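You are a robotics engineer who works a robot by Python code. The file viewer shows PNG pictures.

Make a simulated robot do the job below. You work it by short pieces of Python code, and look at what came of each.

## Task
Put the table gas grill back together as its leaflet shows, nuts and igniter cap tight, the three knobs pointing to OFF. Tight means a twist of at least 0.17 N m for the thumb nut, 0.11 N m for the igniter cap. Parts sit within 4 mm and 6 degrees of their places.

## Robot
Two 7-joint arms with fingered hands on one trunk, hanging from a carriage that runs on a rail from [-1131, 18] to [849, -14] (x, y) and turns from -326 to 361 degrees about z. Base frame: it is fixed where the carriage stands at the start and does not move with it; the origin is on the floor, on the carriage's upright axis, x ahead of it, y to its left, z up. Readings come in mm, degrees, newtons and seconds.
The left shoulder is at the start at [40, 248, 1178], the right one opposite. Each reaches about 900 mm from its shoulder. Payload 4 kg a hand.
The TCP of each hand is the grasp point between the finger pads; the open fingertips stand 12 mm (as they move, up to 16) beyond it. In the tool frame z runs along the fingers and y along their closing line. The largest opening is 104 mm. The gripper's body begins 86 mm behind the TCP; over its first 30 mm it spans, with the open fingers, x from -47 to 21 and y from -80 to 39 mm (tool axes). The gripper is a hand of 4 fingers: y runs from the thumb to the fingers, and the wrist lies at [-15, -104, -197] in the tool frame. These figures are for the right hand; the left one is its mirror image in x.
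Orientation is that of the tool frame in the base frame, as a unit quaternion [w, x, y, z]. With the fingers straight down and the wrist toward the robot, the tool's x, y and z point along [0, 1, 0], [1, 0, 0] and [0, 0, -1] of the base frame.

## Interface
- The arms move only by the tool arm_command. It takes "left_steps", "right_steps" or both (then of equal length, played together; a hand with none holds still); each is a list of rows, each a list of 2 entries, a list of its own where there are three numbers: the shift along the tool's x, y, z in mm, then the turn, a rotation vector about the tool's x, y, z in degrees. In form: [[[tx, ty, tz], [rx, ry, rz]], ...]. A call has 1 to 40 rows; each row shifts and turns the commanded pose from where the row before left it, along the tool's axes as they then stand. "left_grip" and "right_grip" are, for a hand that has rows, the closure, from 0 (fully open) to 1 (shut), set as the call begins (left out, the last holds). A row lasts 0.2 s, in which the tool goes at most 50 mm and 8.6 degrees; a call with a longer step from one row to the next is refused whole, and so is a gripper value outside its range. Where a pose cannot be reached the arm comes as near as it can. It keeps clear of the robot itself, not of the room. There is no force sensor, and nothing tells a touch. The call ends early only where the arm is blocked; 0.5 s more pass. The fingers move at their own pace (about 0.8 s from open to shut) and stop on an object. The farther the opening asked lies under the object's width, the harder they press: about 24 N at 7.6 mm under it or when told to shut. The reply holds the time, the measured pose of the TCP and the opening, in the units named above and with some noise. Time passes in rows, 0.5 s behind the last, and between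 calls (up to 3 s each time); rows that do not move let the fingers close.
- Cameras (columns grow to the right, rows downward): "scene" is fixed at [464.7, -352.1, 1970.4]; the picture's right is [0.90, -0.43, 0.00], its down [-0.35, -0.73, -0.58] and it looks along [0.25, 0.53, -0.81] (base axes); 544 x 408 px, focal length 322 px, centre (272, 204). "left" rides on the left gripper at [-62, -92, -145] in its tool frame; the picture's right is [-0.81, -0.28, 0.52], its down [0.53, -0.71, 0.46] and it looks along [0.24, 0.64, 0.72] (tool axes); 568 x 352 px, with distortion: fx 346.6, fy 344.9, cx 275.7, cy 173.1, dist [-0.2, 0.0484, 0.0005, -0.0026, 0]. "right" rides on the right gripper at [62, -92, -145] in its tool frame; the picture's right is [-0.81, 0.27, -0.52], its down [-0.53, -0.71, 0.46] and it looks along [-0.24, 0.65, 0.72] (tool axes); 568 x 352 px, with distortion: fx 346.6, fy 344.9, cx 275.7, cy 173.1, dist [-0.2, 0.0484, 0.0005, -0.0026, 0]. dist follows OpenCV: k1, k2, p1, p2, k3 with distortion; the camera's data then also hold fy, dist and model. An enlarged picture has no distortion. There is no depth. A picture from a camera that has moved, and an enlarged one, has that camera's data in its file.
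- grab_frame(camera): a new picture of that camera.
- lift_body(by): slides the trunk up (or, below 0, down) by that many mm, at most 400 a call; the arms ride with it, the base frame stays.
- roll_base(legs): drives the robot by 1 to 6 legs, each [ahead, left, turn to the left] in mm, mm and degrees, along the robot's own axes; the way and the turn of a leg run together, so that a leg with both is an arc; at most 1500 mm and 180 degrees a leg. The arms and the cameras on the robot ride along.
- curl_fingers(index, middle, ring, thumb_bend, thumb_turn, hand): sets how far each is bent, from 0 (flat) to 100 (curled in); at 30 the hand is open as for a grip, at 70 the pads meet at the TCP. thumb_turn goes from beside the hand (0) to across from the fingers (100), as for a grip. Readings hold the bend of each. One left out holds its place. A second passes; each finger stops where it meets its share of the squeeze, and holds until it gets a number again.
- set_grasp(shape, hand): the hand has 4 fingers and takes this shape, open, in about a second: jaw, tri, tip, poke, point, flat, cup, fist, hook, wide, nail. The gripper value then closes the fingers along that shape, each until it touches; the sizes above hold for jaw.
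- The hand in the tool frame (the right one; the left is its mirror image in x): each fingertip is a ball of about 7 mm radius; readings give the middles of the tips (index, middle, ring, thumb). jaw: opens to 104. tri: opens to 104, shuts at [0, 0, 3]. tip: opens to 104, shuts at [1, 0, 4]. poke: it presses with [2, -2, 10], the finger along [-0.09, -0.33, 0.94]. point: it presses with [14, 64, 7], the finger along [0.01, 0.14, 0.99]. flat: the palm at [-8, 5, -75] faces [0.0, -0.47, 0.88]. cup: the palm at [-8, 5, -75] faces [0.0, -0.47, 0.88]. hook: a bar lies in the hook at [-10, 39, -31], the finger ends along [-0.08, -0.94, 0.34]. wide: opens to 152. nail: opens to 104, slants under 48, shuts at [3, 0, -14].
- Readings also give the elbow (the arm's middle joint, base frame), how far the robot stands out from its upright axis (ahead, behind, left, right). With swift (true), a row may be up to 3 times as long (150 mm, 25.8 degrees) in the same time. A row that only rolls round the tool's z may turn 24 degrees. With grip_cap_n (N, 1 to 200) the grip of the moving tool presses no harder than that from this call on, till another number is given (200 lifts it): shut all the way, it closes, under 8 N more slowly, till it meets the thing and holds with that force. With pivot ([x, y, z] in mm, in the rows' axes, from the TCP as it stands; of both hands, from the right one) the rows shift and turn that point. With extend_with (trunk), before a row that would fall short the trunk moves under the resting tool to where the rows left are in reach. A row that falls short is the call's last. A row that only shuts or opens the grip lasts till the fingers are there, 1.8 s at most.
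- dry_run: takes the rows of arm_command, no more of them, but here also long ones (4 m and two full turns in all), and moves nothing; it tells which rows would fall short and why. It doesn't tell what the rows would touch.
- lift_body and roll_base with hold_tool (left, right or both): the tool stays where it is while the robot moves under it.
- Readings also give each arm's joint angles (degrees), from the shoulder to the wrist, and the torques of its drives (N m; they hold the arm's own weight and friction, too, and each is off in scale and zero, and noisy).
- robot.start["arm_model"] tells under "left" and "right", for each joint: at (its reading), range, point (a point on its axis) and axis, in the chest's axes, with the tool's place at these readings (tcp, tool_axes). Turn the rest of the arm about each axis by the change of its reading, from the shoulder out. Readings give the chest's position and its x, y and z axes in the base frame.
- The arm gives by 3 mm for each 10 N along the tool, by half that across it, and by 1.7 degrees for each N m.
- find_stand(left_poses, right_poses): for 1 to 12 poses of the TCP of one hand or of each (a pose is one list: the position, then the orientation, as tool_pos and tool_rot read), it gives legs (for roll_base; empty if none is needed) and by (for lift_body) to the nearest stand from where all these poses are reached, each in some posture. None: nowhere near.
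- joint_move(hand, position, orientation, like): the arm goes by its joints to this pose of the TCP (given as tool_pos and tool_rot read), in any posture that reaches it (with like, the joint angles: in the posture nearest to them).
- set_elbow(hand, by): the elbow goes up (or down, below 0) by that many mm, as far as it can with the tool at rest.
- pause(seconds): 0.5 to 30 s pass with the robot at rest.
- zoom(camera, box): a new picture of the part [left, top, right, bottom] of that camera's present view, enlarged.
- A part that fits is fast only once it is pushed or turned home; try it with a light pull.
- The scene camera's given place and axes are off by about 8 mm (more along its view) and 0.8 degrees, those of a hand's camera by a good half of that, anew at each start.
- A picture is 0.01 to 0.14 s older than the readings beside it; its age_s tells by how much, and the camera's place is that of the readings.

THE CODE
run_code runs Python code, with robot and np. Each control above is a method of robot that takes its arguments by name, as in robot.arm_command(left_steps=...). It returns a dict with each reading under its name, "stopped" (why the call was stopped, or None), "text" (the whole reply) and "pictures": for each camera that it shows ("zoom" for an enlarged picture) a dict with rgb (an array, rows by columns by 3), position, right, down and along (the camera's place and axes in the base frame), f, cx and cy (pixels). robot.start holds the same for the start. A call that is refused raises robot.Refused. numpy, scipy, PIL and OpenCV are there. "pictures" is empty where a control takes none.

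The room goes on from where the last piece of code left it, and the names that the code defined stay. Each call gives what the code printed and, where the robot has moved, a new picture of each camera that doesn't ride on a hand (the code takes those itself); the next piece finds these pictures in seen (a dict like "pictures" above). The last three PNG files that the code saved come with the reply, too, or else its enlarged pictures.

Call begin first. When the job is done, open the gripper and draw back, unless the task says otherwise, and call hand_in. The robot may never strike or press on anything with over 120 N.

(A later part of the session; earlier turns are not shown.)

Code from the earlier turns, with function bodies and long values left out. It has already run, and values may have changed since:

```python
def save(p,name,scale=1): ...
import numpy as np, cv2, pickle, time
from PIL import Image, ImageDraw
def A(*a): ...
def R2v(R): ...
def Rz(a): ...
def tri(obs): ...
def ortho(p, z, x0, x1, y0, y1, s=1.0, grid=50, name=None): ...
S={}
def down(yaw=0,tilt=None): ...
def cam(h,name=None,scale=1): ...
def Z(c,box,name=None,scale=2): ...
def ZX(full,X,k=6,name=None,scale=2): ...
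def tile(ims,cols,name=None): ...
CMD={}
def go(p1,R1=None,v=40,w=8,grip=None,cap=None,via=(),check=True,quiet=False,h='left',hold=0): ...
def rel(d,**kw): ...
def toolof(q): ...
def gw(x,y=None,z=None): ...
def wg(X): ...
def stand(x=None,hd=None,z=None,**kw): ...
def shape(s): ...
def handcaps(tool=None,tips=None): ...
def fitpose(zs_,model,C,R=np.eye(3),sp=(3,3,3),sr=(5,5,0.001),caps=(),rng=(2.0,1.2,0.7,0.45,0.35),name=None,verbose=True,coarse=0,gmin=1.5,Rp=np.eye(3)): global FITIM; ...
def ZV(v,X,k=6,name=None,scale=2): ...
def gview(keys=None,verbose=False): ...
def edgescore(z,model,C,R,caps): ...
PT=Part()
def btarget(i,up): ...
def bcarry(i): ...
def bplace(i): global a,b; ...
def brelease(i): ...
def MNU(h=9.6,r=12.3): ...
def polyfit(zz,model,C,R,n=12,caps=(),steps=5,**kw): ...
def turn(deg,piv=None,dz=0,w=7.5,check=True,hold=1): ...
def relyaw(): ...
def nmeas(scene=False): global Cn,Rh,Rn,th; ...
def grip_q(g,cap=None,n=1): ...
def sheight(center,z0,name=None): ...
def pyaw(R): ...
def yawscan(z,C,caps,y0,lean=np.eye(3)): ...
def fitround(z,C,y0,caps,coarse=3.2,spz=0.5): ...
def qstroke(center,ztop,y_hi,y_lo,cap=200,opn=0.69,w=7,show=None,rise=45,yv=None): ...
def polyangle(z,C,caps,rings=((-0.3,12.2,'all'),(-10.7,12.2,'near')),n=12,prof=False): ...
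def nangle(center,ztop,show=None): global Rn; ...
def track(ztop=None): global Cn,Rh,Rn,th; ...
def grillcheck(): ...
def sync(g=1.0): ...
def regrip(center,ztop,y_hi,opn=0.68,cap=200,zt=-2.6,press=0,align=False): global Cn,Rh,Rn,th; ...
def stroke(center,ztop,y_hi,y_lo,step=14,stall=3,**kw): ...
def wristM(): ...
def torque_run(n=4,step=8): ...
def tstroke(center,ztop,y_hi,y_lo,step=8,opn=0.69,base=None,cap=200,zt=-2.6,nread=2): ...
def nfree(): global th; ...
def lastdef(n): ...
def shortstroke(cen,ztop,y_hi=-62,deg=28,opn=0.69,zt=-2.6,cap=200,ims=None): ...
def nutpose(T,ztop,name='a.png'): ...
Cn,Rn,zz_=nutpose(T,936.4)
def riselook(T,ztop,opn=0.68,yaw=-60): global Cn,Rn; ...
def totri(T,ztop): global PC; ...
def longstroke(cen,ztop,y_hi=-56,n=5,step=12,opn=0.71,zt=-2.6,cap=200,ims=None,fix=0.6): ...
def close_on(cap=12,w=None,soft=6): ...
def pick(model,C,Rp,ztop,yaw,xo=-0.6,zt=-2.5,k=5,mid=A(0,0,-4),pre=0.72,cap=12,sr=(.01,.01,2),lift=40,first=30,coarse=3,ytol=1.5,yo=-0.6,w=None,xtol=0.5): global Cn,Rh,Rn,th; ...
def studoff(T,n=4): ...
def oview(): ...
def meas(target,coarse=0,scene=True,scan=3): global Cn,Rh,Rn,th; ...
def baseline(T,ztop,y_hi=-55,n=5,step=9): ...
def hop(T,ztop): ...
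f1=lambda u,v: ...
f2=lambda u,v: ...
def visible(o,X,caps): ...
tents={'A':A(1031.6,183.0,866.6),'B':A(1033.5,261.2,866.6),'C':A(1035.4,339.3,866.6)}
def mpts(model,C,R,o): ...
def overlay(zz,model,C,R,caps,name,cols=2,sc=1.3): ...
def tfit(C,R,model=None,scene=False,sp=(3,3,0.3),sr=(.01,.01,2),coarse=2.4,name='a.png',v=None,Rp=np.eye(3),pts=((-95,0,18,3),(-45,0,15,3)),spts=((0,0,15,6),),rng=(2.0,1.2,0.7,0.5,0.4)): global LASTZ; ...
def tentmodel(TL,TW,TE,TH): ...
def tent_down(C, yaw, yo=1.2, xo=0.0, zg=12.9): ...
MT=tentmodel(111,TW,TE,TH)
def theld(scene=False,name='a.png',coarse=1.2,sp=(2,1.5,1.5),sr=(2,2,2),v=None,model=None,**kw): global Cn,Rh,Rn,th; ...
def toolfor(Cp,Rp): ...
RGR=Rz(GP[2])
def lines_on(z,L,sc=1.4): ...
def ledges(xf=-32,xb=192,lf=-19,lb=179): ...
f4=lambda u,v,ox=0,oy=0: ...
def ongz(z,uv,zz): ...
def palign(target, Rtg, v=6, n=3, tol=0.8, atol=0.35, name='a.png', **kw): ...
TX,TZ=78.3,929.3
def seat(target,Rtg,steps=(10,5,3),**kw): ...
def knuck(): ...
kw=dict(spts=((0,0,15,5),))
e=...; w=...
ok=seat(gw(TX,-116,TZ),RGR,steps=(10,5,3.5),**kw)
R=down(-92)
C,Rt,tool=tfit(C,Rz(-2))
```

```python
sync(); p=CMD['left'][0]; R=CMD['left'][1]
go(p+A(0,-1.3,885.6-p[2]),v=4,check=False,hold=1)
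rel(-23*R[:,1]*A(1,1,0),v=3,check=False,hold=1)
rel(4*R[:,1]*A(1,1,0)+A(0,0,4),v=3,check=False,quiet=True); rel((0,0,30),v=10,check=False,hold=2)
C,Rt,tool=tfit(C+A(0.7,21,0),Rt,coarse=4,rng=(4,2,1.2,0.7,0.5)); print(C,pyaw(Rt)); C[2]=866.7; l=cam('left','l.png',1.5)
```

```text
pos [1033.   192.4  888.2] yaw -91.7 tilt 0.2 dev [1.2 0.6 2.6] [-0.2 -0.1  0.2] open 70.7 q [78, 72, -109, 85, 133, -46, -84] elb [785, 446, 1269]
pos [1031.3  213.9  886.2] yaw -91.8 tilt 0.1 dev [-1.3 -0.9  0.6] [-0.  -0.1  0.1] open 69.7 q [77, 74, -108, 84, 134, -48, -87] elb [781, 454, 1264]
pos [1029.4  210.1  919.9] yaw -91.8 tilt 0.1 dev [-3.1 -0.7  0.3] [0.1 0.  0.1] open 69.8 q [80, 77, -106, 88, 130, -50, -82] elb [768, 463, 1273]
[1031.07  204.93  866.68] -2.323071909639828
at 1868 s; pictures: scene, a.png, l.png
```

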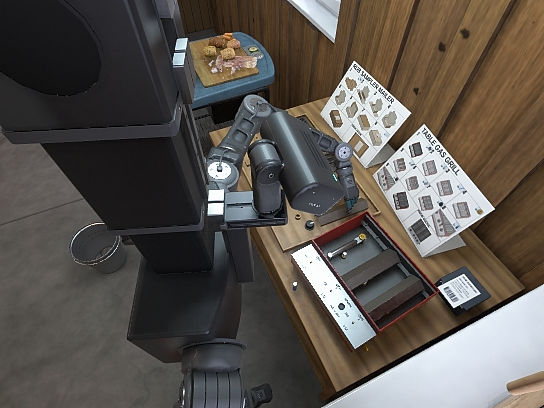

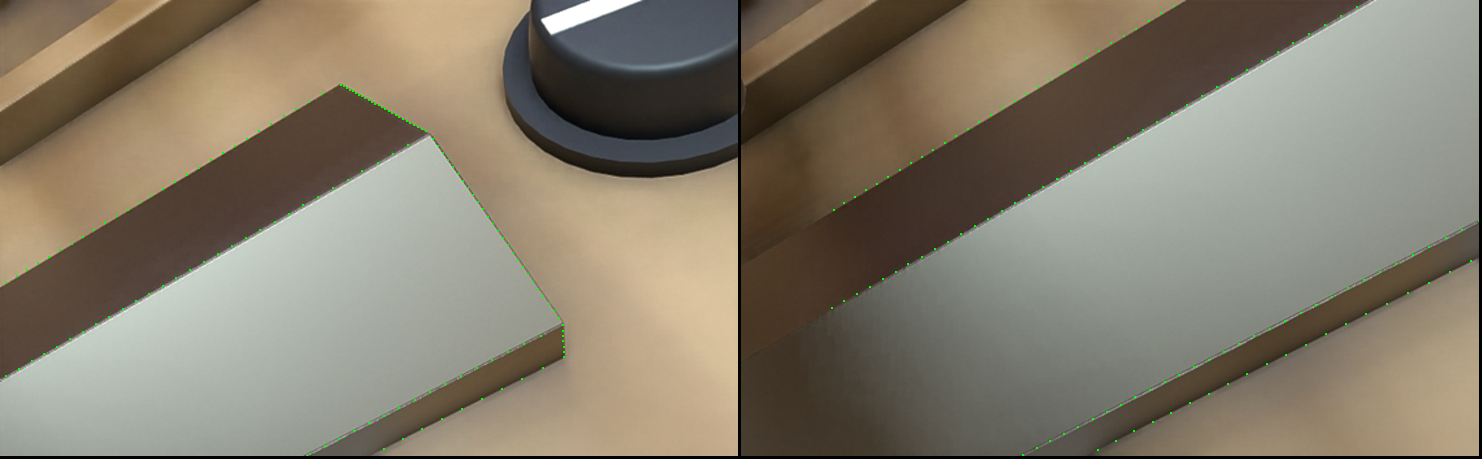

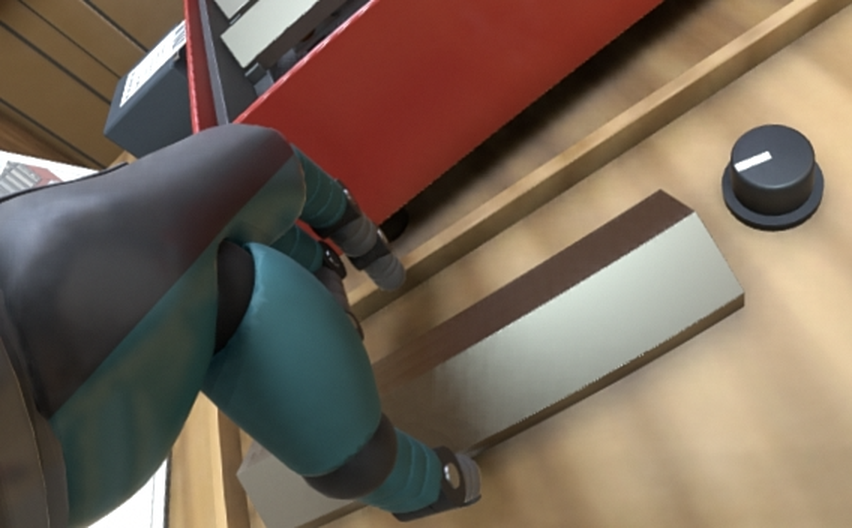

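```python
go(C+A(0,6,85),quiet=True,v=15); shape('tri'); grip_q(0.40,n=3); print(S['left_opening'])
C,Rt=tent_down(C,-2.3,yo=0.0,xo=0.0,zg=12.2)
p,R=toolof(cam('left')); th=R.T@(C-p); Rh=R.T@Rt
if th[2]>13.4: rel((0,0,12.3-th[2]),v=1.5,check=False,hold=1); th[2]=12.6
close_on(cap=14,w=57,soft=8); theld(name=None)
rel((0,0,15),v=4,check=False,hold=1); theld()
```

```text
61.8
40 tent [1029.98  205.7   866.7 ] yaw -2.45 in tool [ 0.1  -0.46 39.88]
24 tent [1031.4   205.53  866.7 ] yaw -2.40 in tool [-0.26  0.32 23.53]
down: tent [1031.28  205.    867.  ] yaw -2.35 in tool [-0.88 -0.41 12.82]
pos [1031.9  204.8  879.3] yaw -92.6 tilt 0.2 dev [ 1.9 -0.9 -0.1] [-0.1 -0.1 -0.2] open 61.9 q [76, 72, -108, 83, 134, -47, -88] elb [782, 446, 1262]
closing [54.3, 50.9, 50.9, 49.6, 49.6] tips [-9.8, 32.0, 4.2] [0.2, -33.6, 3.0]
 part [1031.34  205.2   867.11] yaw -2.40 roll -0.11 pitch 0.05 | in hand [-0.98 -0.32 12.95] [-0.02 -0.23 -0.25] open 49.6
pos [1031.5  204.9  894.7] yaw -92.6 tilt 0.1 dev [ 1.5 -0.8  0.3] [-0.  -0.1 -0.2] open 49.4 q [77, 74, -107, 85, 132, -48, -86] elb [779, 451, 1266]
 part [1030.56  204.98  881.68] yaw -2.51 roll 0.28 pitch 0.44 | in hand [-1.   -0.34 13.03] [ 0.27 -0.54 -0.18] open 49.4
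at 1879 s; pictures: scene, a.png
```

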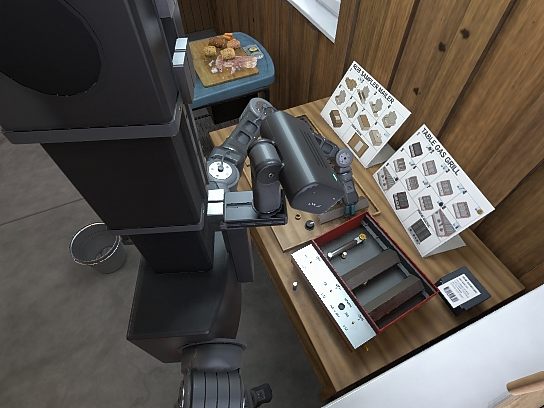

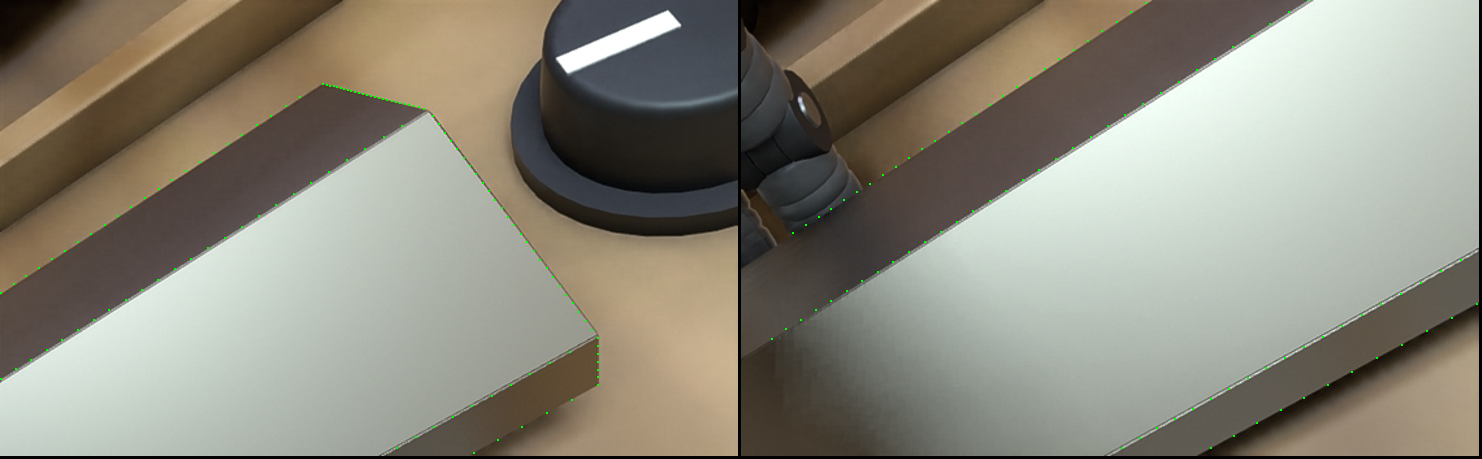

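```python
p=CMD['left'][0]; pt,Rt=toolfor(gw(TX,116,1000),RGR)
go(pt,Rt,via=[(A(p[0],p[1],p[2]+30),None,10),(A(p[0],p[1],1030),None,25),(A(pt[0],pt[1],1030),Rt,25)],v=8,hold=2)
e,w=palign(gw(TX,116,990),RGR,name=None,**kw)
rel((0,0,-15),v=5,check=False,quiet=True,hold=1); e,w=palign(gw(TX,116,975),RGR,name=None,**kw)
if np.abs(e[:2]).max()<1.4 and abs(w[2])<0.8:
    rel((0,0,-28-e[2]),v=4,check=False,hold=1); e,w=palign(gw(TX,116,946),RGR,tol=0.9,**kw)
```

```text
pos [ 950.    42.5 1014.5] yaw -86.0 tilt 0.8 dev [ 1.5 -1.4  1.5] [-0.1 -0.1 -0.3] open 49.1 q [91, 73, -106, 117, 101, -42, -30] elb [785, 449, 1296]
 part [ 949.66   43.67 1000.97] yaw 5.25 roll -0.58 pitch -0.45 | in hand [-1.05 -1.01 13.09] [-0.17 -0.18 -1.27] open 49.1
   error [ 2.05 -0.61 10.97] [-0.58 -0.45  0.78]
 part [948.66  44.57 991.28] yaw 3.99 roll 0.19 pitch -0.06 | in hand [-0.64 -0.97 12.93] [-0.23  0.04 -0.44] open 49.1
   error [1.12 0.37 1.28] [ 0.19 -0.06 -0.48]
 part [946.77  43.99 989.95] yaw 4.19 roll -0.01 pitch -0.13 | in hand [-0.63 -0.97 12.88] [-0.08  0.03 -0.42] open 49.1
   error [-0.8  -0.07 -0.05] [-0.01 -0.13 -0.28]
 part [947.77  44.4  990.13] yaw 4.72 roll -0.09 pitch -0.06 | in hand [-0.69 -0.92 13.  ] [-0.22  0.03 -0.45] open 49.1
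   error [0.22 0.26 0.13] [-0.09 -0.06  0.25]
 part [947.49  44.54 974.76] yaw 4.77 roll -0.16 pitch -0.26 | in hand [-0.55 -1.06 12.68] [-0.31  0.19 -0.51] open 49.1
   error [-0.05  0.42 -0.24] [-0.16 -0.26  0.3 ]
pos [947.7  42.  959.2] yaw -85.8 tilt 0.1 dev [ 1.1 -2.  -0.7] [ 0.1  0.  -0. ] open 49.1 q [85, 70, -108, 113, 98, -36, -32] elb [794, 437, 1282]
 part [947.28  43.92 948.54] yaw 4.73 roll 0.25 pitch -0.03 | in hand [-0.14 -1.87 11.81] [ 0.17  0.03 -0.46] open 49.1
   error [-0.3  -0.18  2.54] [ 0.25 -0.03  0.26]
 part [947.05  45.07 944.1 ] yaw 4.16 roll -0.19 pitch 0.16 | in hand [-0.55 -0.97 12.74] [ 0.14  0.11 -0.36] open 49.1
   error [-0.44  0.99 -1.9 ] [-0.19  0.16 -0.31]
 part [947.62  43.67 947.35] yaw 4.66 roll 0.02 pitch -0.25 | in hand [-0.56 -0.97 12.8 ] [-0.    0.2  -0.41] open 49.1
   error [ 0.01 -0.45  1.35] [ 0.02 -0.25  0.19]
at 1889 s; pictures: scene, a.png
```

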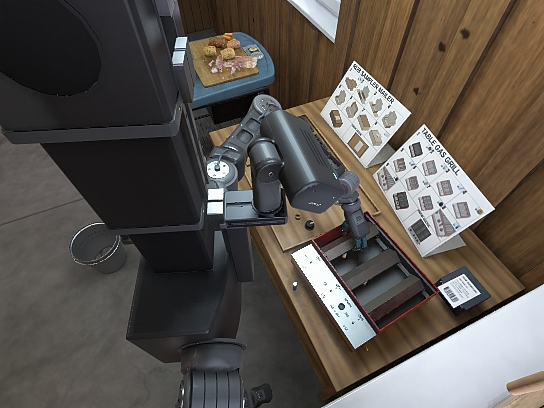

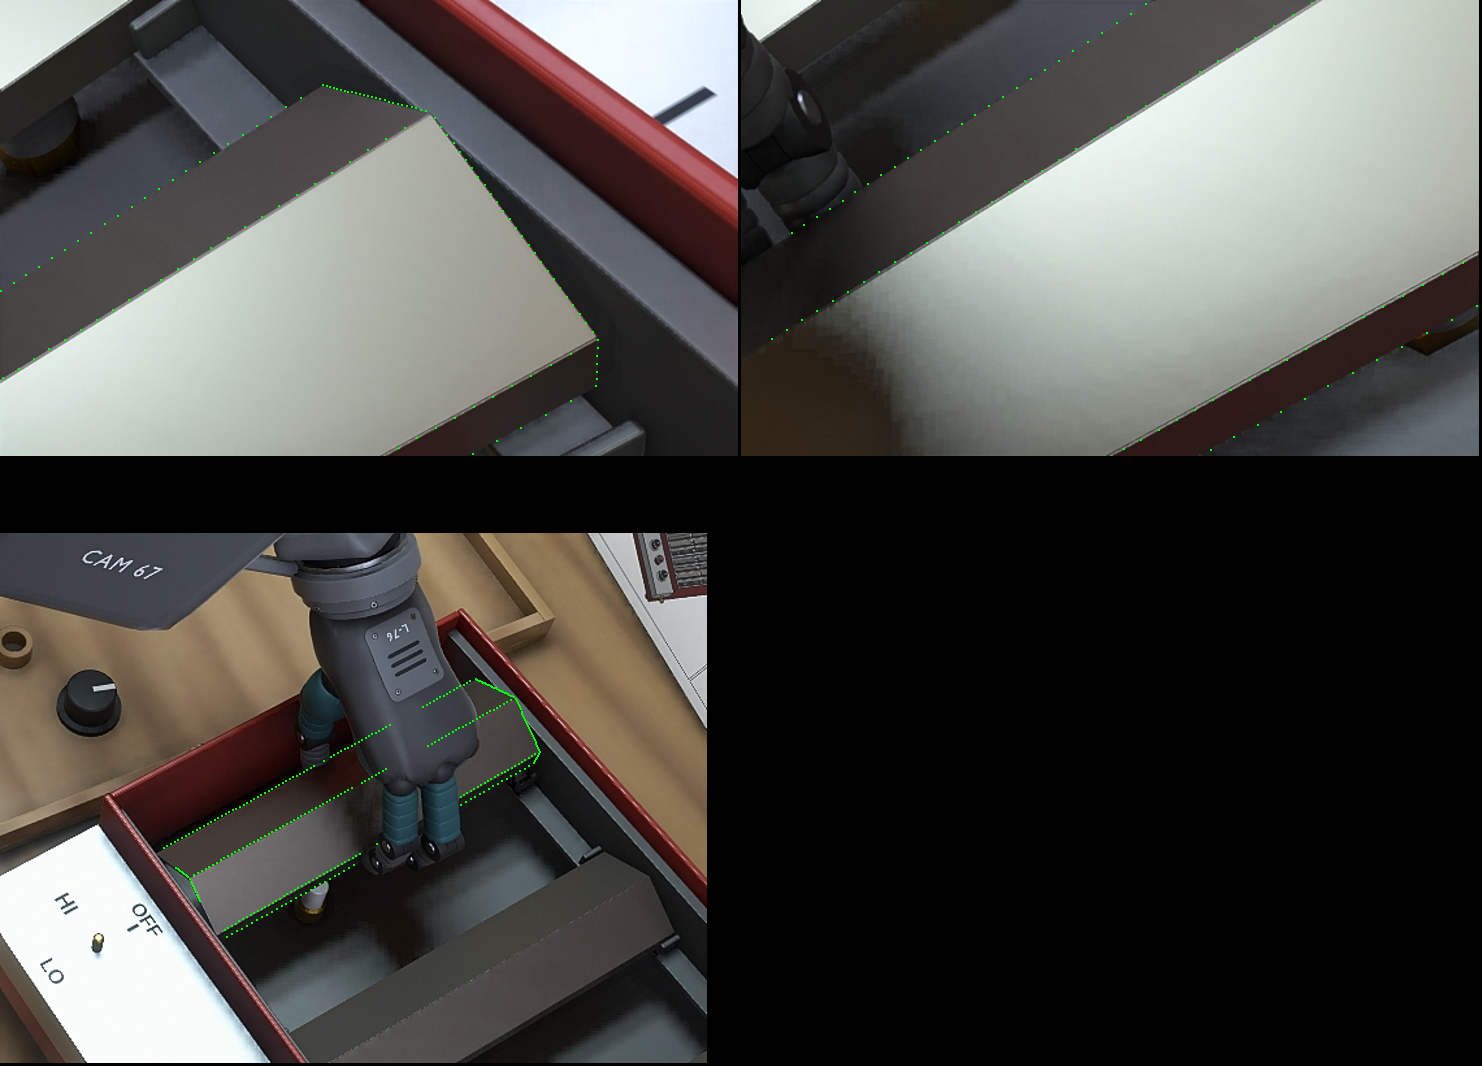

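```python
ok=seat(gw(TX,116,TZ),RGR,steps=(10,5,3.8),**kw)
if ok and Cn[2]>TZ+1.0: ok=seat(gw(TX,116,TZ),RGR,steps=(1.5,),**kw)
if ok and Cn[2]<TZ+1.3:
    grip_q(0.44,n=3); print(S['left_opening'],S['left_fingertips'])
    sync(); rel((0,0,25),v=5,check=False,quiet=True); rel((0,0,50),v=20,hold=2)
    C,R_,_=tfit(gw(TX,116,TZ),RGR,scene=True,sp=(2,2,2),sr=(1.5,1.5,1.5),v=gview(),**kw); print('tent 1',wg(C),R2v(RGR.T@R_))
    go(A(1000,400,1060),down(-92),via=[(CMD['left'][0]+A(0,0,45),None)],v=35,hold=1)
    s=cam('scene'); zz=[]
    for y in (116,0,-116):
        z=ZX(s,gw(TX,y,945),5); C,R_=fitpose([z],MT,gw(TX,y,TZ),RGR,sp=(2,2,0.3),sr=(0.5,1,1.5),verbose=False); print(wg(C),R2v(RGR.T@R_))
    save(Z('scene',[295,205,445,340]),'b.png',2); l=cam('left','l.png',2); grillcheck()
```

```text
part [947.38  44.44 937.5 ] yaw 4.69 roll 0.23 pitch 0.03 | in hand [-0.4  -1.34 12.44] [ 0.12  0.05 -0.45] open 49.1
   error [-0.16  0.34  8.2 ] [0.23 0.03 0.22] dev [ 0.8  0.2 -0.7]
 part [947.74  44.4  931.84] yaw 4.62 roll 0.18 pitch -0.01 | in hand [-0.52 -1.09 12.73] [ 0.04  0.08 -0.44] open 49.1
   error [0.19 0.26 2.54] [ 0.18 -0.01  0.15] dev [ 1.7 -0.4 -0.1]
 part [947.34  44.32 929.44] yaw 4.67 roll -0.04 pitch 0.01 | in hand [-0.67 -0.81 12.56] [-0.05  0.01 -0.36] open 47.4
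   error [-0.21  0.21  0.14] [-0.04  0.01  0.2 ] dev [ 0.9 -0.6  1.5]
58.2 [[-9.1, 36.1, 3.6], [9.2, 36.1, 2.9], [24.9, -6.9, -55.9], [-0.3, -38.5, 2.2]]
pos [ 946.6   43.2 1016.4] yaw -85.9 tilt 0.2 dev [-1.3 -0.3  0.5] [ 0.   0.1 -0.1] open 58.2 q [90, 73, -104, 117, 101, -43, -29] elb [788, 448, 1295]
tent 1 [ 78.59 116.   929.56] [-0.11  0.14  0.2 ]
pos [ 998.9  397.9 1056.9] yaw -92.3 tilt 0.3 dev [-1.1 -2.1 -3.1] [-0.1 -0.2 -0.3] open 58.2 q [92, 98, -99, 84, 128, -81, -90] elb [670, 518, 1298]
[ 78.22 116.32 929.34] [ 0.13 -0.01  0.18]
[ 77.97   0.04 929.31] [-0.43 -0.19 -0.24]
[  78.37 -115.62  929.35] [ 0.25 -0.01  0.35]
grill shift {'ign': [0.05, 0.5], 'st3': [-2.99, 1.94], 'k1': [0.08, -0.19], 'k3': [0.53, 0.26]}
at 1899 s; pictures: scene, a.png, b.png, l.png
```

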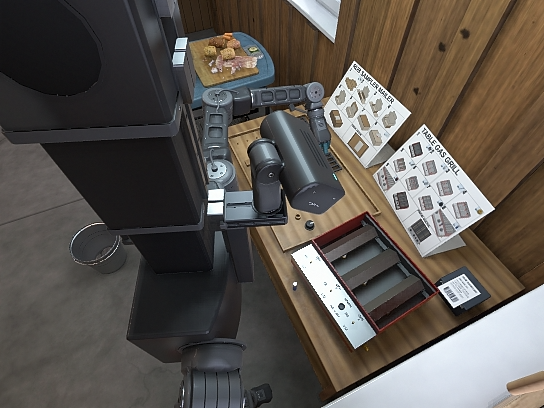

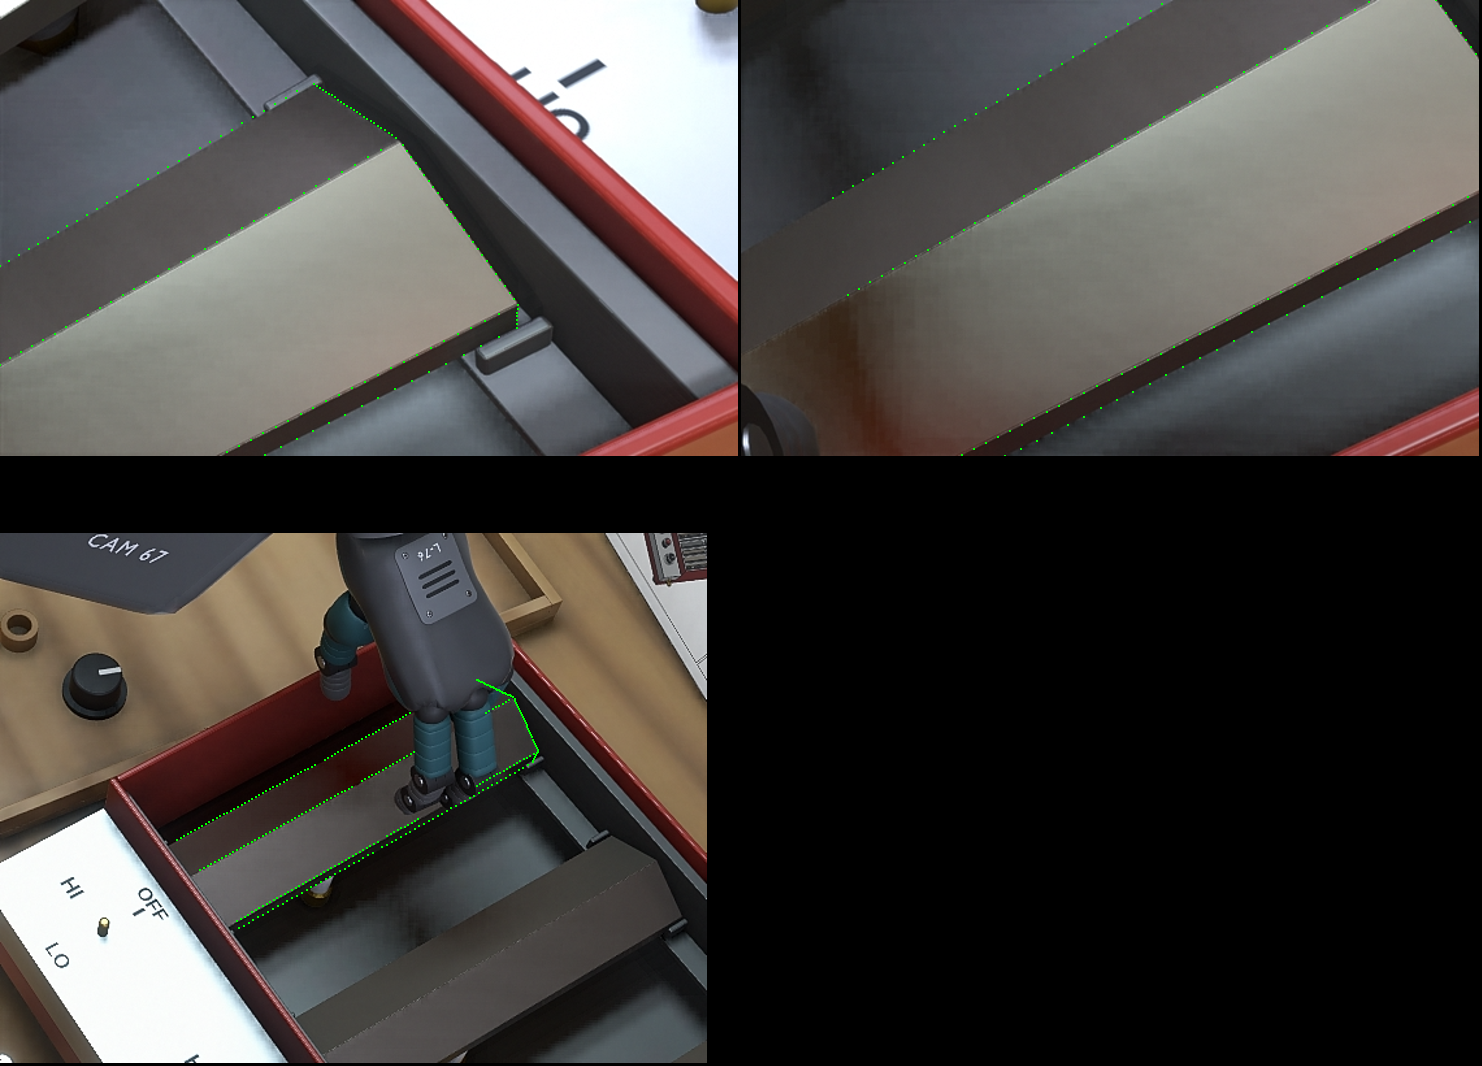

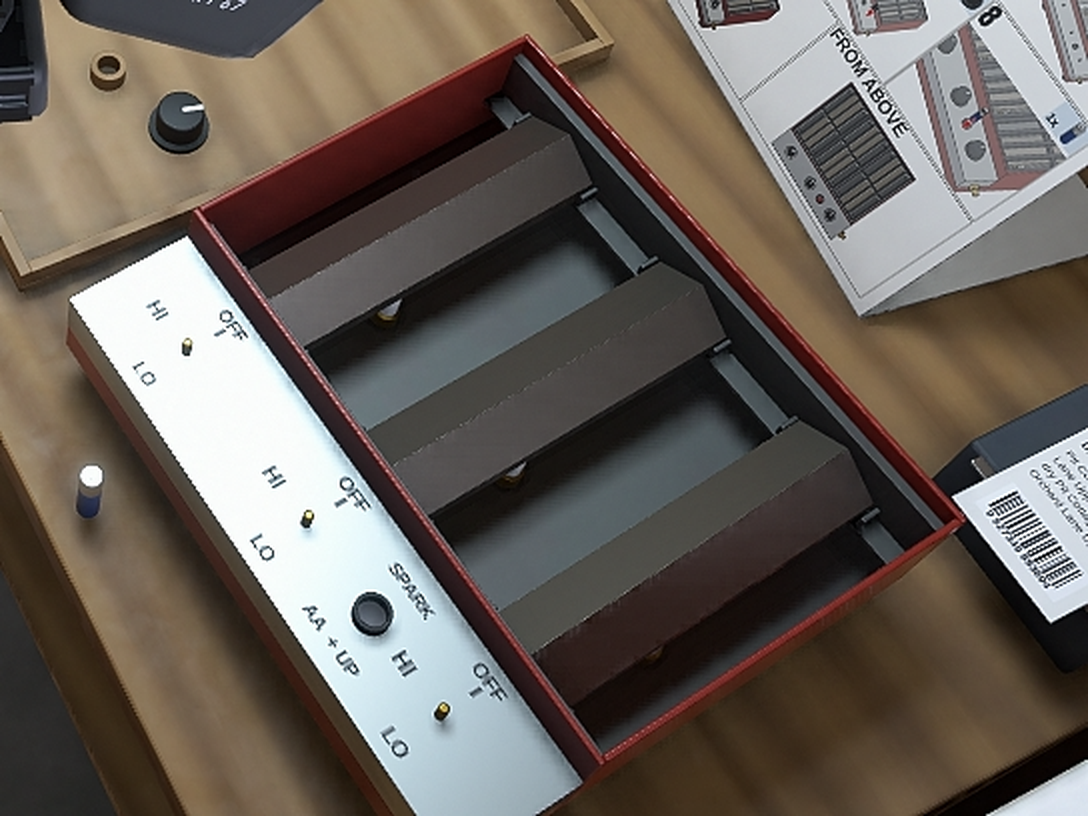

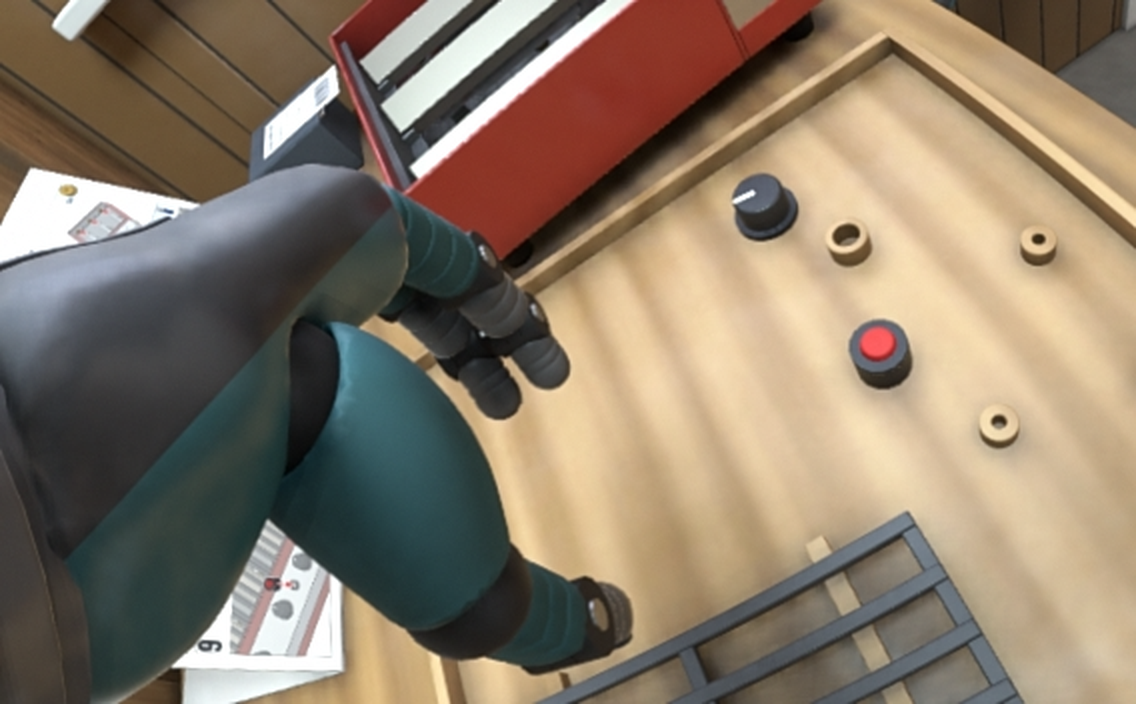

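```python
stand(x=500)
go(A(1050,500,990),down(-85),via=[(A(1050,480,1050),down(-85))],v=30,hold=2)
g1=cam('left','l.png',2); v={'full':g1,'z':{}}
gz1=[ZV(v,A(945,425,885),4),ZV(v,A(945,505,885),4),ZV(v,A(1040,440,885),4)]
go(A(1000,560,960),down(-50),v=25,hold=2)
g2=cam('left','b.png',2); v={'full':g2,'z':{}}
gz2=[ZV(v,A(945,425,885),4),ZV(v,A(945,505,885),4),ZV(v,A(1040,440,885),4)]
tile([z['rgb'] for z in gz1+gz2],3,'a.png');
```

```text
base [501.6, -11.6, -21.1] [499.2, -8.1, 1301.9]
pos [1065.4  397.3 1056.4] yaw -92.3 tilt 0.2 dev [ 0.2 -0.3 -0.2] [ 0.1 -0.  -0.1] open 58.2 q [92, 98, -99, 84, 128, -81, -90] elb [733, 516, 1299]
pos [1048.5  501.2  988.6] yaw -85.1 tilt 0.3 dev [-1.5  1.2 -1.4] [-0.1  0.2 -0.1] open 58.2 q [86, 98, -107, 68, 136, -78, -106] elb [732, 515, 1292]
pos [1000.5  560.8  959.7] yaw -50.0 tilt 0.3 dev [ 0.5  0.8 -0.3] [-0.2  0.2 -0. ] open 58.2 q [86, 113, -111, 78, 139, -56, -86] elb [644, 534, 1298]
at 1905 s; pictures: scene, l.png, b.png, a.png
```

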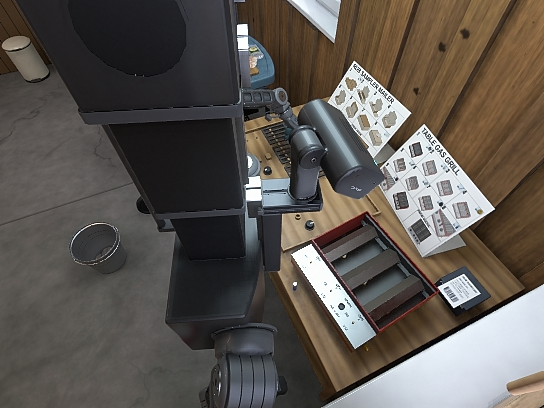

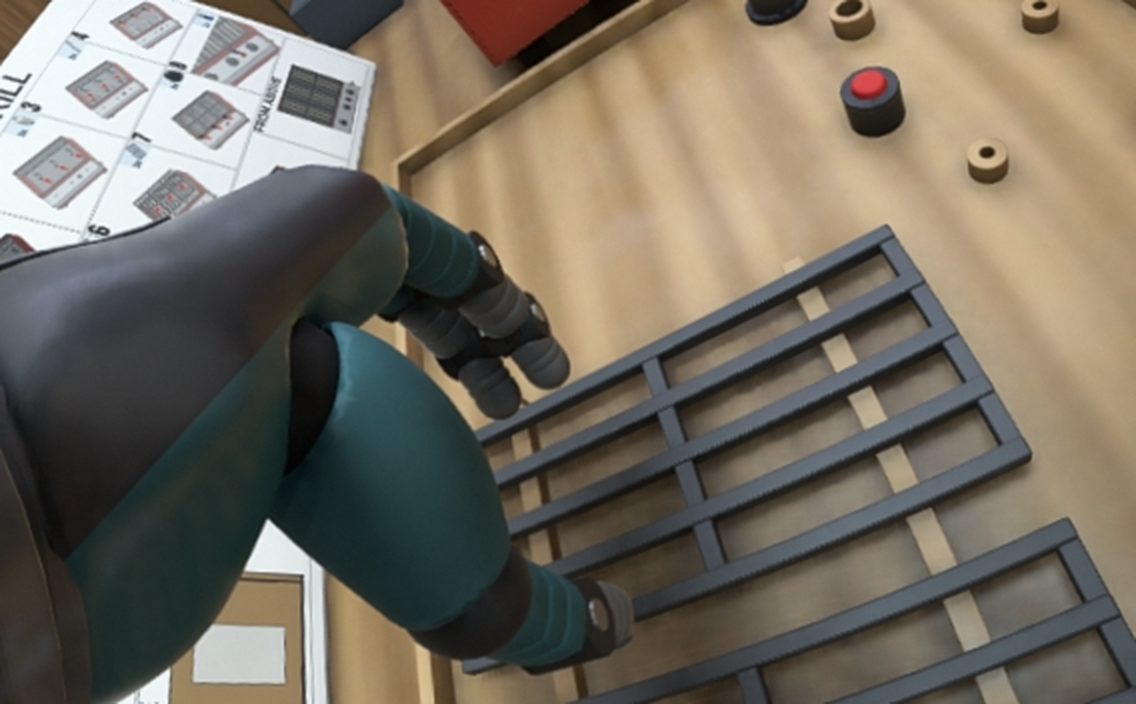

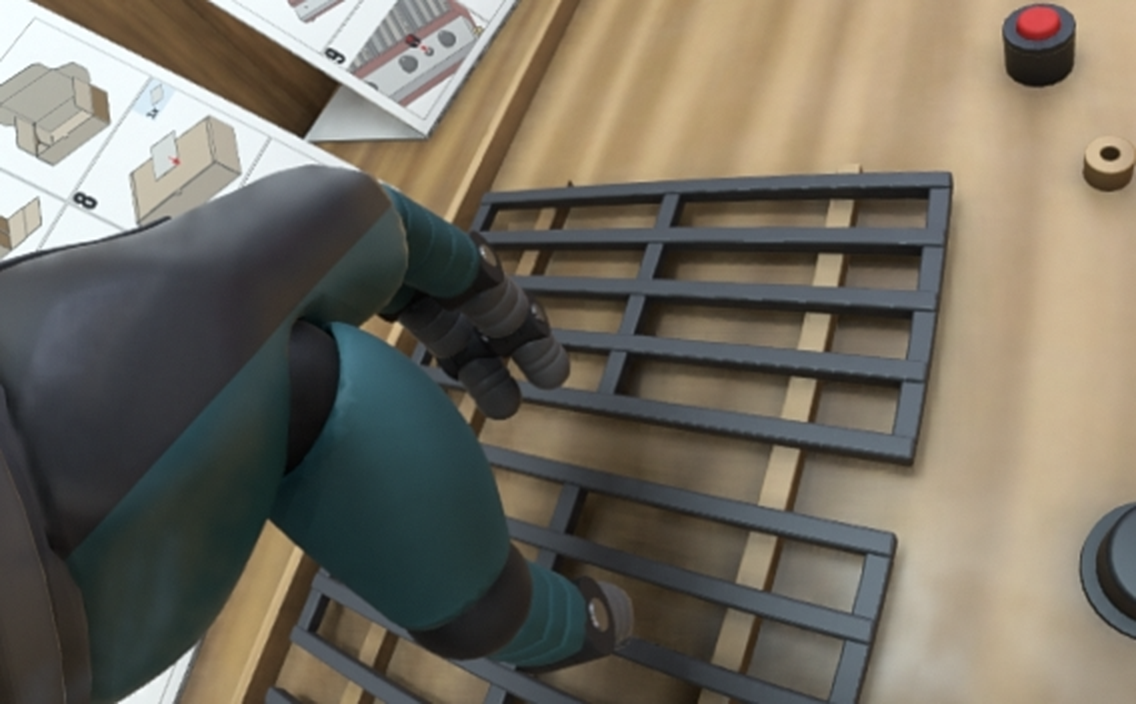

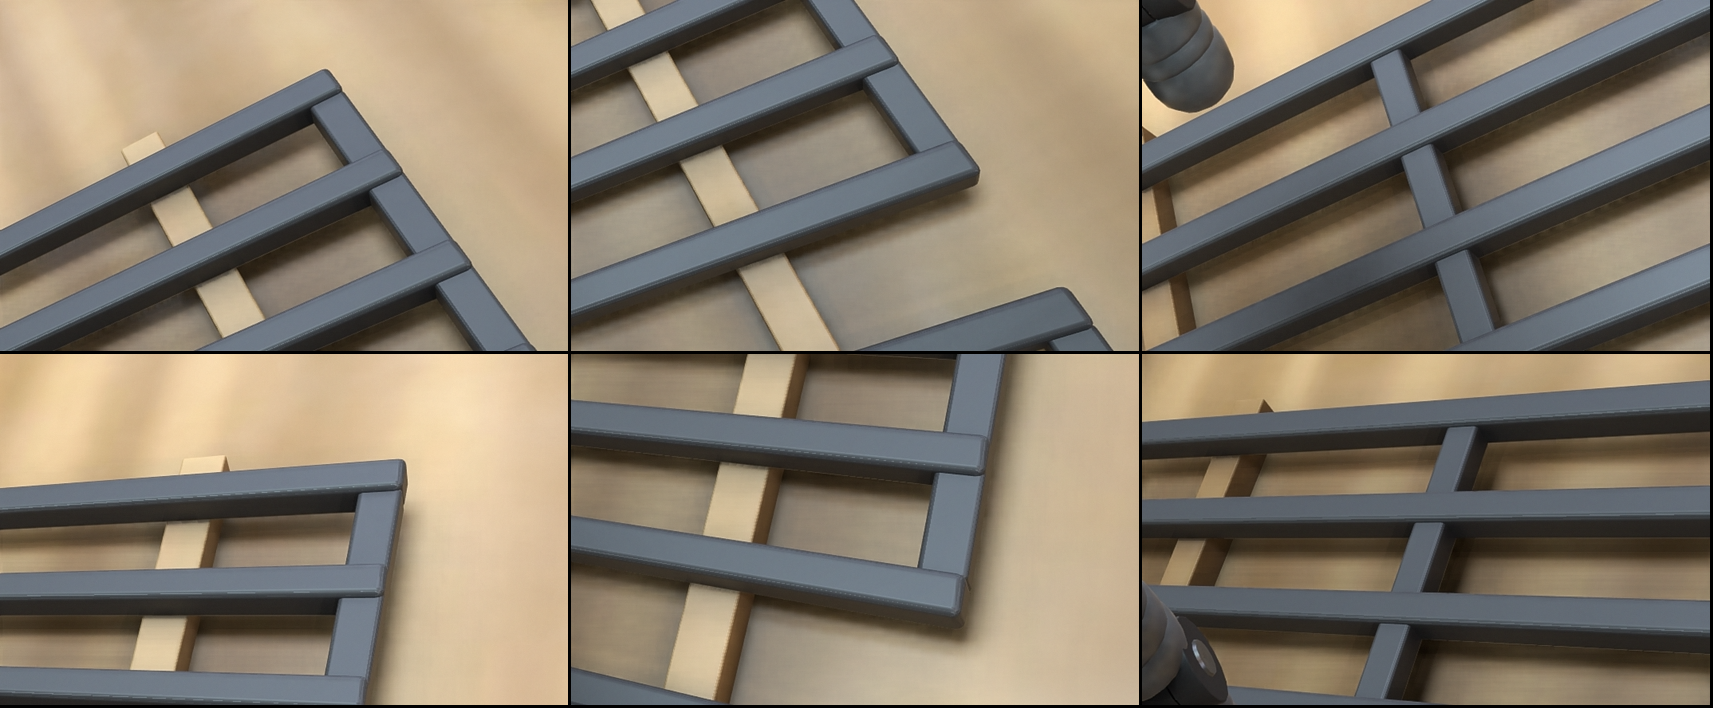

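```python
def T2(i,a,b):
    X,r=tri([(gz1[i],a[0]-571*i,a[1]),(gz2[i],b[0]-571*i,b[1]-354)]); return X,r
O=None; Rg=Rz(-1.95)
for k,i,a,b in (('corner R top',0,(329,69),(405,460)),('junc1',0,(312,108),(356,493)),('junc2',0,(371,191),(339,599)),('corner L top',1,(979,170),(960,614)),('corner L bot',1,(978,185),(962,628)),('junc4',1,(864,81),(933,474)),('mid a',2,(1372,61),(1448,428)),('mid b',2,(1403,50),(1479,427)),('mid c',2,(1401,155),(1414,523)),('mid d',2,(1434,143),(1443,523)),('stick a',0,(157,132),(225,456)),('stick b',0,(122,150),(183,458))):
    X,r=T2(i,a,b); O=X if O is None else O; print(k,X,'local',(X-O)@Rg,r)
im=ortho(g2,887,900,1200,380,640,s=3.6,grid=20,name='a.png')
```

```text
corner R top [919.46 406.73 886.35] local [0. 0. 0.] [0.4, 0.4]
junc1 [927.48 414.64 886.86] local [7.74 8.18 0.51] [0.47, 0.47]
junc2 [928.01 440.19 885.5 ] local [ 7.41 33.73 -0.85] [0.53, 0.53]
corner L top [923.12 518.09 884.38] local [ -0.13 111.42  -1.97] [0.6, 0.6]
corner L bot [923.46 518.64 877.72] local [  0.18 111.98  -8.62] [0.38, 0.38]
junc4 [930.12 493.1  885.21] local [ 7.72 86.68 -1.14] [0.53, 0.53]
mid a [1040.36  410.45  886.49] local [120.7    7.84   0.15] [0.73, 0.73]
mid b [1032.79  410.75  885.68] local [113.12   7.88  -0.67] [0.36, 0.36]
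mid c [1041.56  436.44  886.27] local [121.02  33.85  -0.08] [0.85, 0.85]
mid d [1033.5   437.71  887.2 ] local [112.92  34.84   0.86] [0.59, 0.59]
stick a [957.44 392.83 877.61] local [ 38.43 -12.6   -8.74] [0.55, 0.55]
stick b [966.8  392.86 878.25] local [ 47.79 -12.25  -8.1 ] [0.37, 0.37]
at 1905 s; pictures: a.png
```

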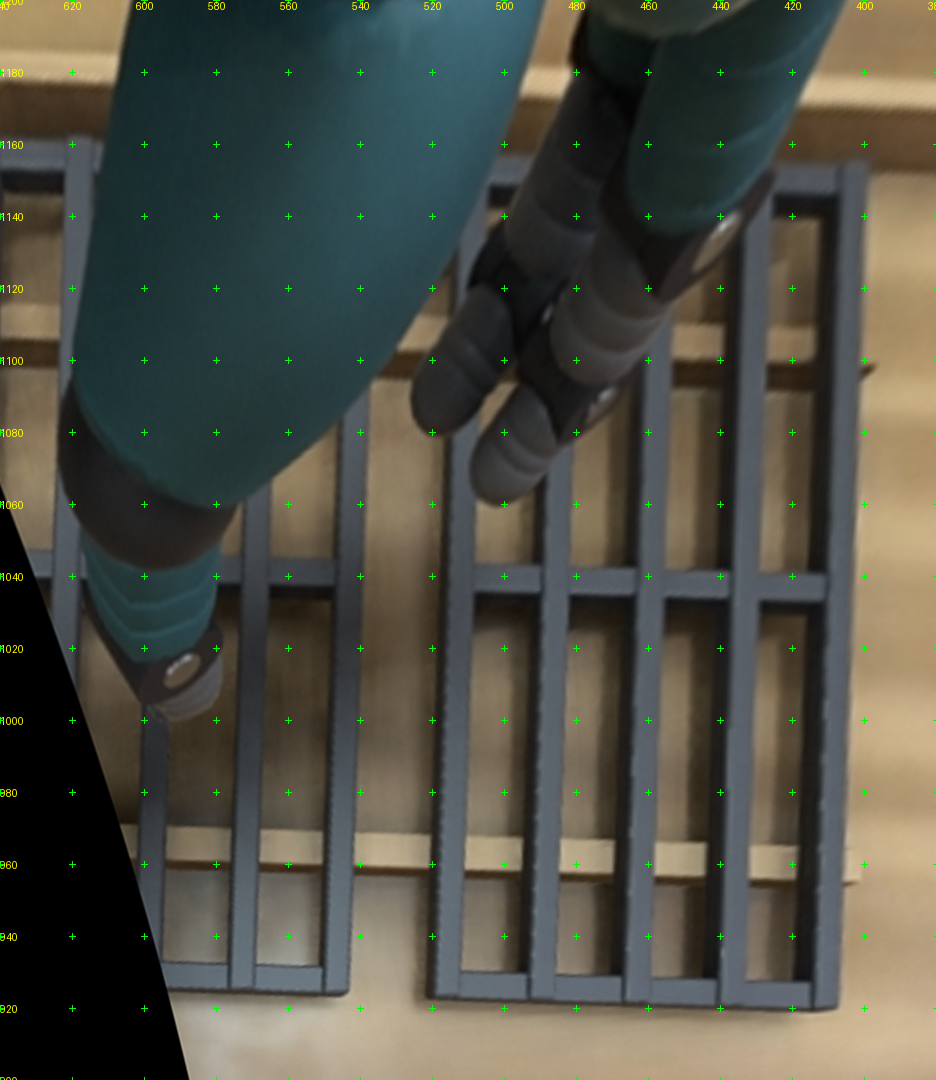

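```python
def gratemodel(L=117.0,pit=26.0,b=4.0,Hh=8.5,dens=0.3,bottom=True):
    m=[]; W=2*pit+b
    for j in range(-2,3):
        for s in (1,-1):
            y=j*pit+s*b
            for x0,x1 in ((-L+9,-5),(5,L-9)):
                m.append(('seg',(x0,y,Hh-0.25),(x1,y,Hh-0.25),dens))
                if bottom: m.append(('fseg',(x0,y,0.2),(x1,y,0.2),(0,s,-0.15),dens*0.7))
    for j in range(-2,2):
        y0,y1=j*pit+b+1,(j+1)*pit-b-1
        for x in (-L+8,-4,4,L-8): m.append(('seg',(x,y0,Hh-0.6),(x,y1,Hh-0.6),0.6))
    for e in (1,-1): m.append(('seg',(e*L,-W,Hh-0.4),(e*L,W,Hh-0.4),0.45))
    return m
PT.half=False
C0=A(1038.3,458.7,877.8); caps2=handcaps(toolof(g2)); res=[]
for L_ in (116,117,118):
  for pit in (25.8,26,26.25):
    for Hh in (8,9):
        m=gratemodel(L_,pit,4,Hh); sc_=0; Cs=[]
        for zz in (gz1,gz2):
            C2,R2=fitpose(zz,m,C0+A(L_-117,0,0),Rz(-1.95),sp=(2,2,0.7),sr=(.15,.15,1),verbose=False,rng=(1.5,0.9,0.5)); Cs.append(C2.round(1).tolist()+[round(pyaw(R2),2)])
            sc_+=sum(edgescore(z,m,C2,R2,[]) for z in zz)
        res.append((round(sc_,3),L_,pit,Hh,Cs))
for r in sorted(res,reverse=True)[:6]: print(r)
_,GL,GPI,GH,Cs=sorted(res,reverse=True)[0]; MG=gratemodel(GL,GPI,4,GH)
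overlay(gz2,MG,A(Cs[1][:3]),Rz(Cs[1][3]),[],'a.png');
```

```text
(np.float64(4.428), 118, 26.25, 8, [[1039.1, 457.4, 878.3, np.float64(-2.14)], [1039.1, 458.5, 877.7, np.float64(-2.02)]])
(np.float64(4.272), 117, 26.25, 8, [[1038.5, 458.1, 879.5, np.float64(-2.07)], [1038.0, 459.3, 879.3, np.float64(-1.87)]])
(np.float64(4.239), 117, 26, 8, [[1038.5, 458.2, 879.8, np.float64(-2.11)], [1038.1, 459.2, 879.0, np.float64(-1.93)]])
(np.float64(4.233), 118, 26, 8, [[1039.1, 457.6, 878.8, np.float64(-2.15)], [1038.9, 458.5, 878.0, np.float64(-2.01)]])
(np.float64(4.165), 116, 26.25, 8, [[1037.4, 458.0, 879.2, np.float64(-2.08)], [1037.1, 460.0, 880.4, np.float64(-1.69)]])
(np.float64(4.145), 116, 26, 8, [[1037.6, 458.3, 880.1, np.float64(-2.12)], [1037.2, 460.0, 880.2, np.float64(-1.85)]])
at 1905 s; pictures: a.png
```

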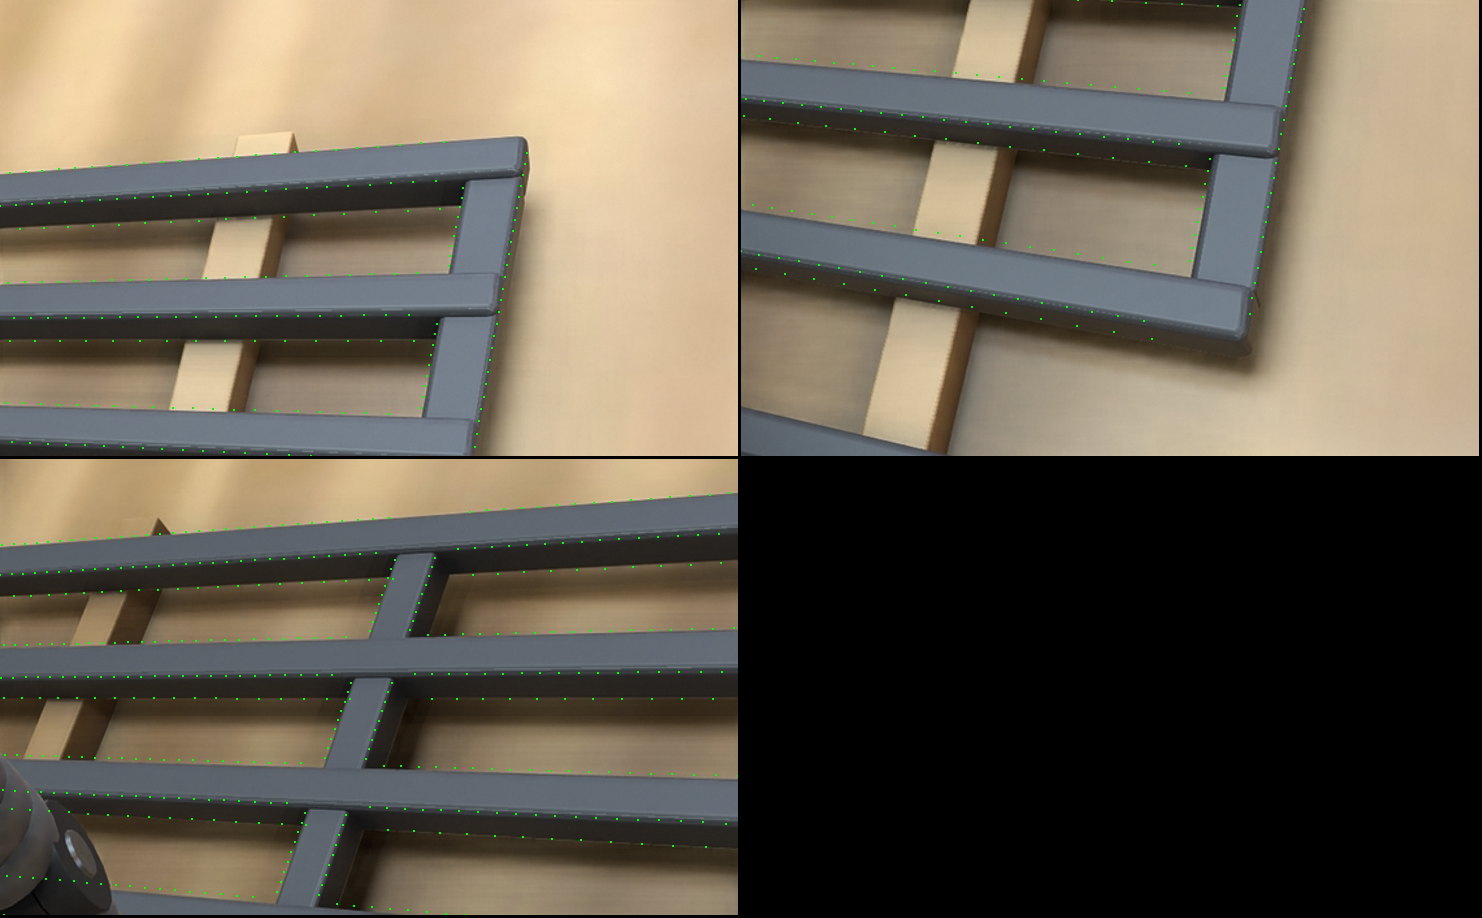

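```python
def gratemodel(L=118.0,pit=26.5,b=3.5,Hh=8.0,dens=0.3,bottom=True):
    m=[]; W=2*pit+b
    for j in range(-2,3):
        for s in (1,-1):
            y=j*pit+s*b
            for x0,x1 in ((-L+9,-5),(5,L-9)):
                m.append(('fseg',(x0,y-s*0.2,Hh-0.2),(x1,y-s*0.2,Hh-0.2),(0,-s,0.12),dens))
                m.append(('fseg',(x0,y-s*0.3,Hh-0.3),(x1,y-s*0.3,Hh-0.3),(0,s,-0.15),dens*0.6))
                if bottom: m.append(('fseg',(x0,y-s*0.2,0.2),(x1,y-s*0.2,0.2),(0,s,-0.15),dens))
    for j in range(-2,2):
        y0,y1=j*pit+b+1,(j+1)*pit-b-1
        for x in (-L+2*b-0.2,-b+0.2,b-0.2,L-2*b+0.2): m.append(('seg',(x,y0,Hh-0.3),(x,y1,Hh-0.3),0.6))
    for e in (1,-1): m.append(('seg',(e*(L-0.25),-W,Hh-0.3),(e*(L-0.25),W,Hh-0.3),0.45))
    return m
res=[]
for L_ in (117.5,118,118.5):
  for pit in (26.3,26.55):
   for b_ in (3.5,3.75):
    for Hh in (8,9):
        m=gratemodel(L_,pit,b_,Hh); sc_=0; Cs=[]
        for zz,c0 in ((gz1,A(1039.1,457.4,886.3-Hh)),(gz2,A(1039.1,458.5,885.7-Hh))):
            C2,R2=fitpose(zz,m,c0,Rz(-2.05),sp=(2,2,0.7),sr=(.15,.15,1),verbose=False,rng=(1.0,0.5)); Cs.append(C2.round(1).tolist()+[round(float(pyaw(R2)),2)])
            sc_+=sum(edgescore(z,m,C2,R2,[]) for z in zz)
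        res.append((round(float(sc_),3),L_,pit,b_,Hh,Cs))
for r in sorted(res,reverse=True)[:6]: print(r)
_,GL,GPI,GB,GH,Cs=sorted(res,reverse=True)[0]; MG=gratemodel(GL,GPI,GB,GH)
overlay(gz2,MG,A(Cs[1][:3]),Rz(Cs[1][3]),[],'a.png');
```

```text
(5.379, 117.5, 26.55, 3.75, 8, [[1038.7, 457.8, 878.4, -1.85], [1038.9, 458.8, 877.9, -1.9]])
(5.362, 117.5, 26.3, 3.75, 8, [[1038.8, 458.1, 879.2, -1.89], [1038.7, 459.1, 878.4, -2.06]])
(5.34, 118, 26.55, 3.75, 8, [[1039.0, 457.5, 877.8, -1.85], [1039.1, 458.7, 877.7, -1.85]])
(5.289, 118.5, 26.55, 3.75, 8, [[1039.3, 457.2, 877.4, -1.86], [1039.5, 458.4, 877.2, -1.9]])
(5.275, 118, 26.3, 3.75, 8, [[1039.1, 457.8, 878.6, -1.87], [1038.8, 458.9, 878.2, -2.03]])
(5.166, 118, 26.55, 3.75, 9, [[1038.9, 457.2, 876.7, -1.85], [1039.1, 458.5, 876.5, -1.89]])
at 1905 s; pictures: a.png
```

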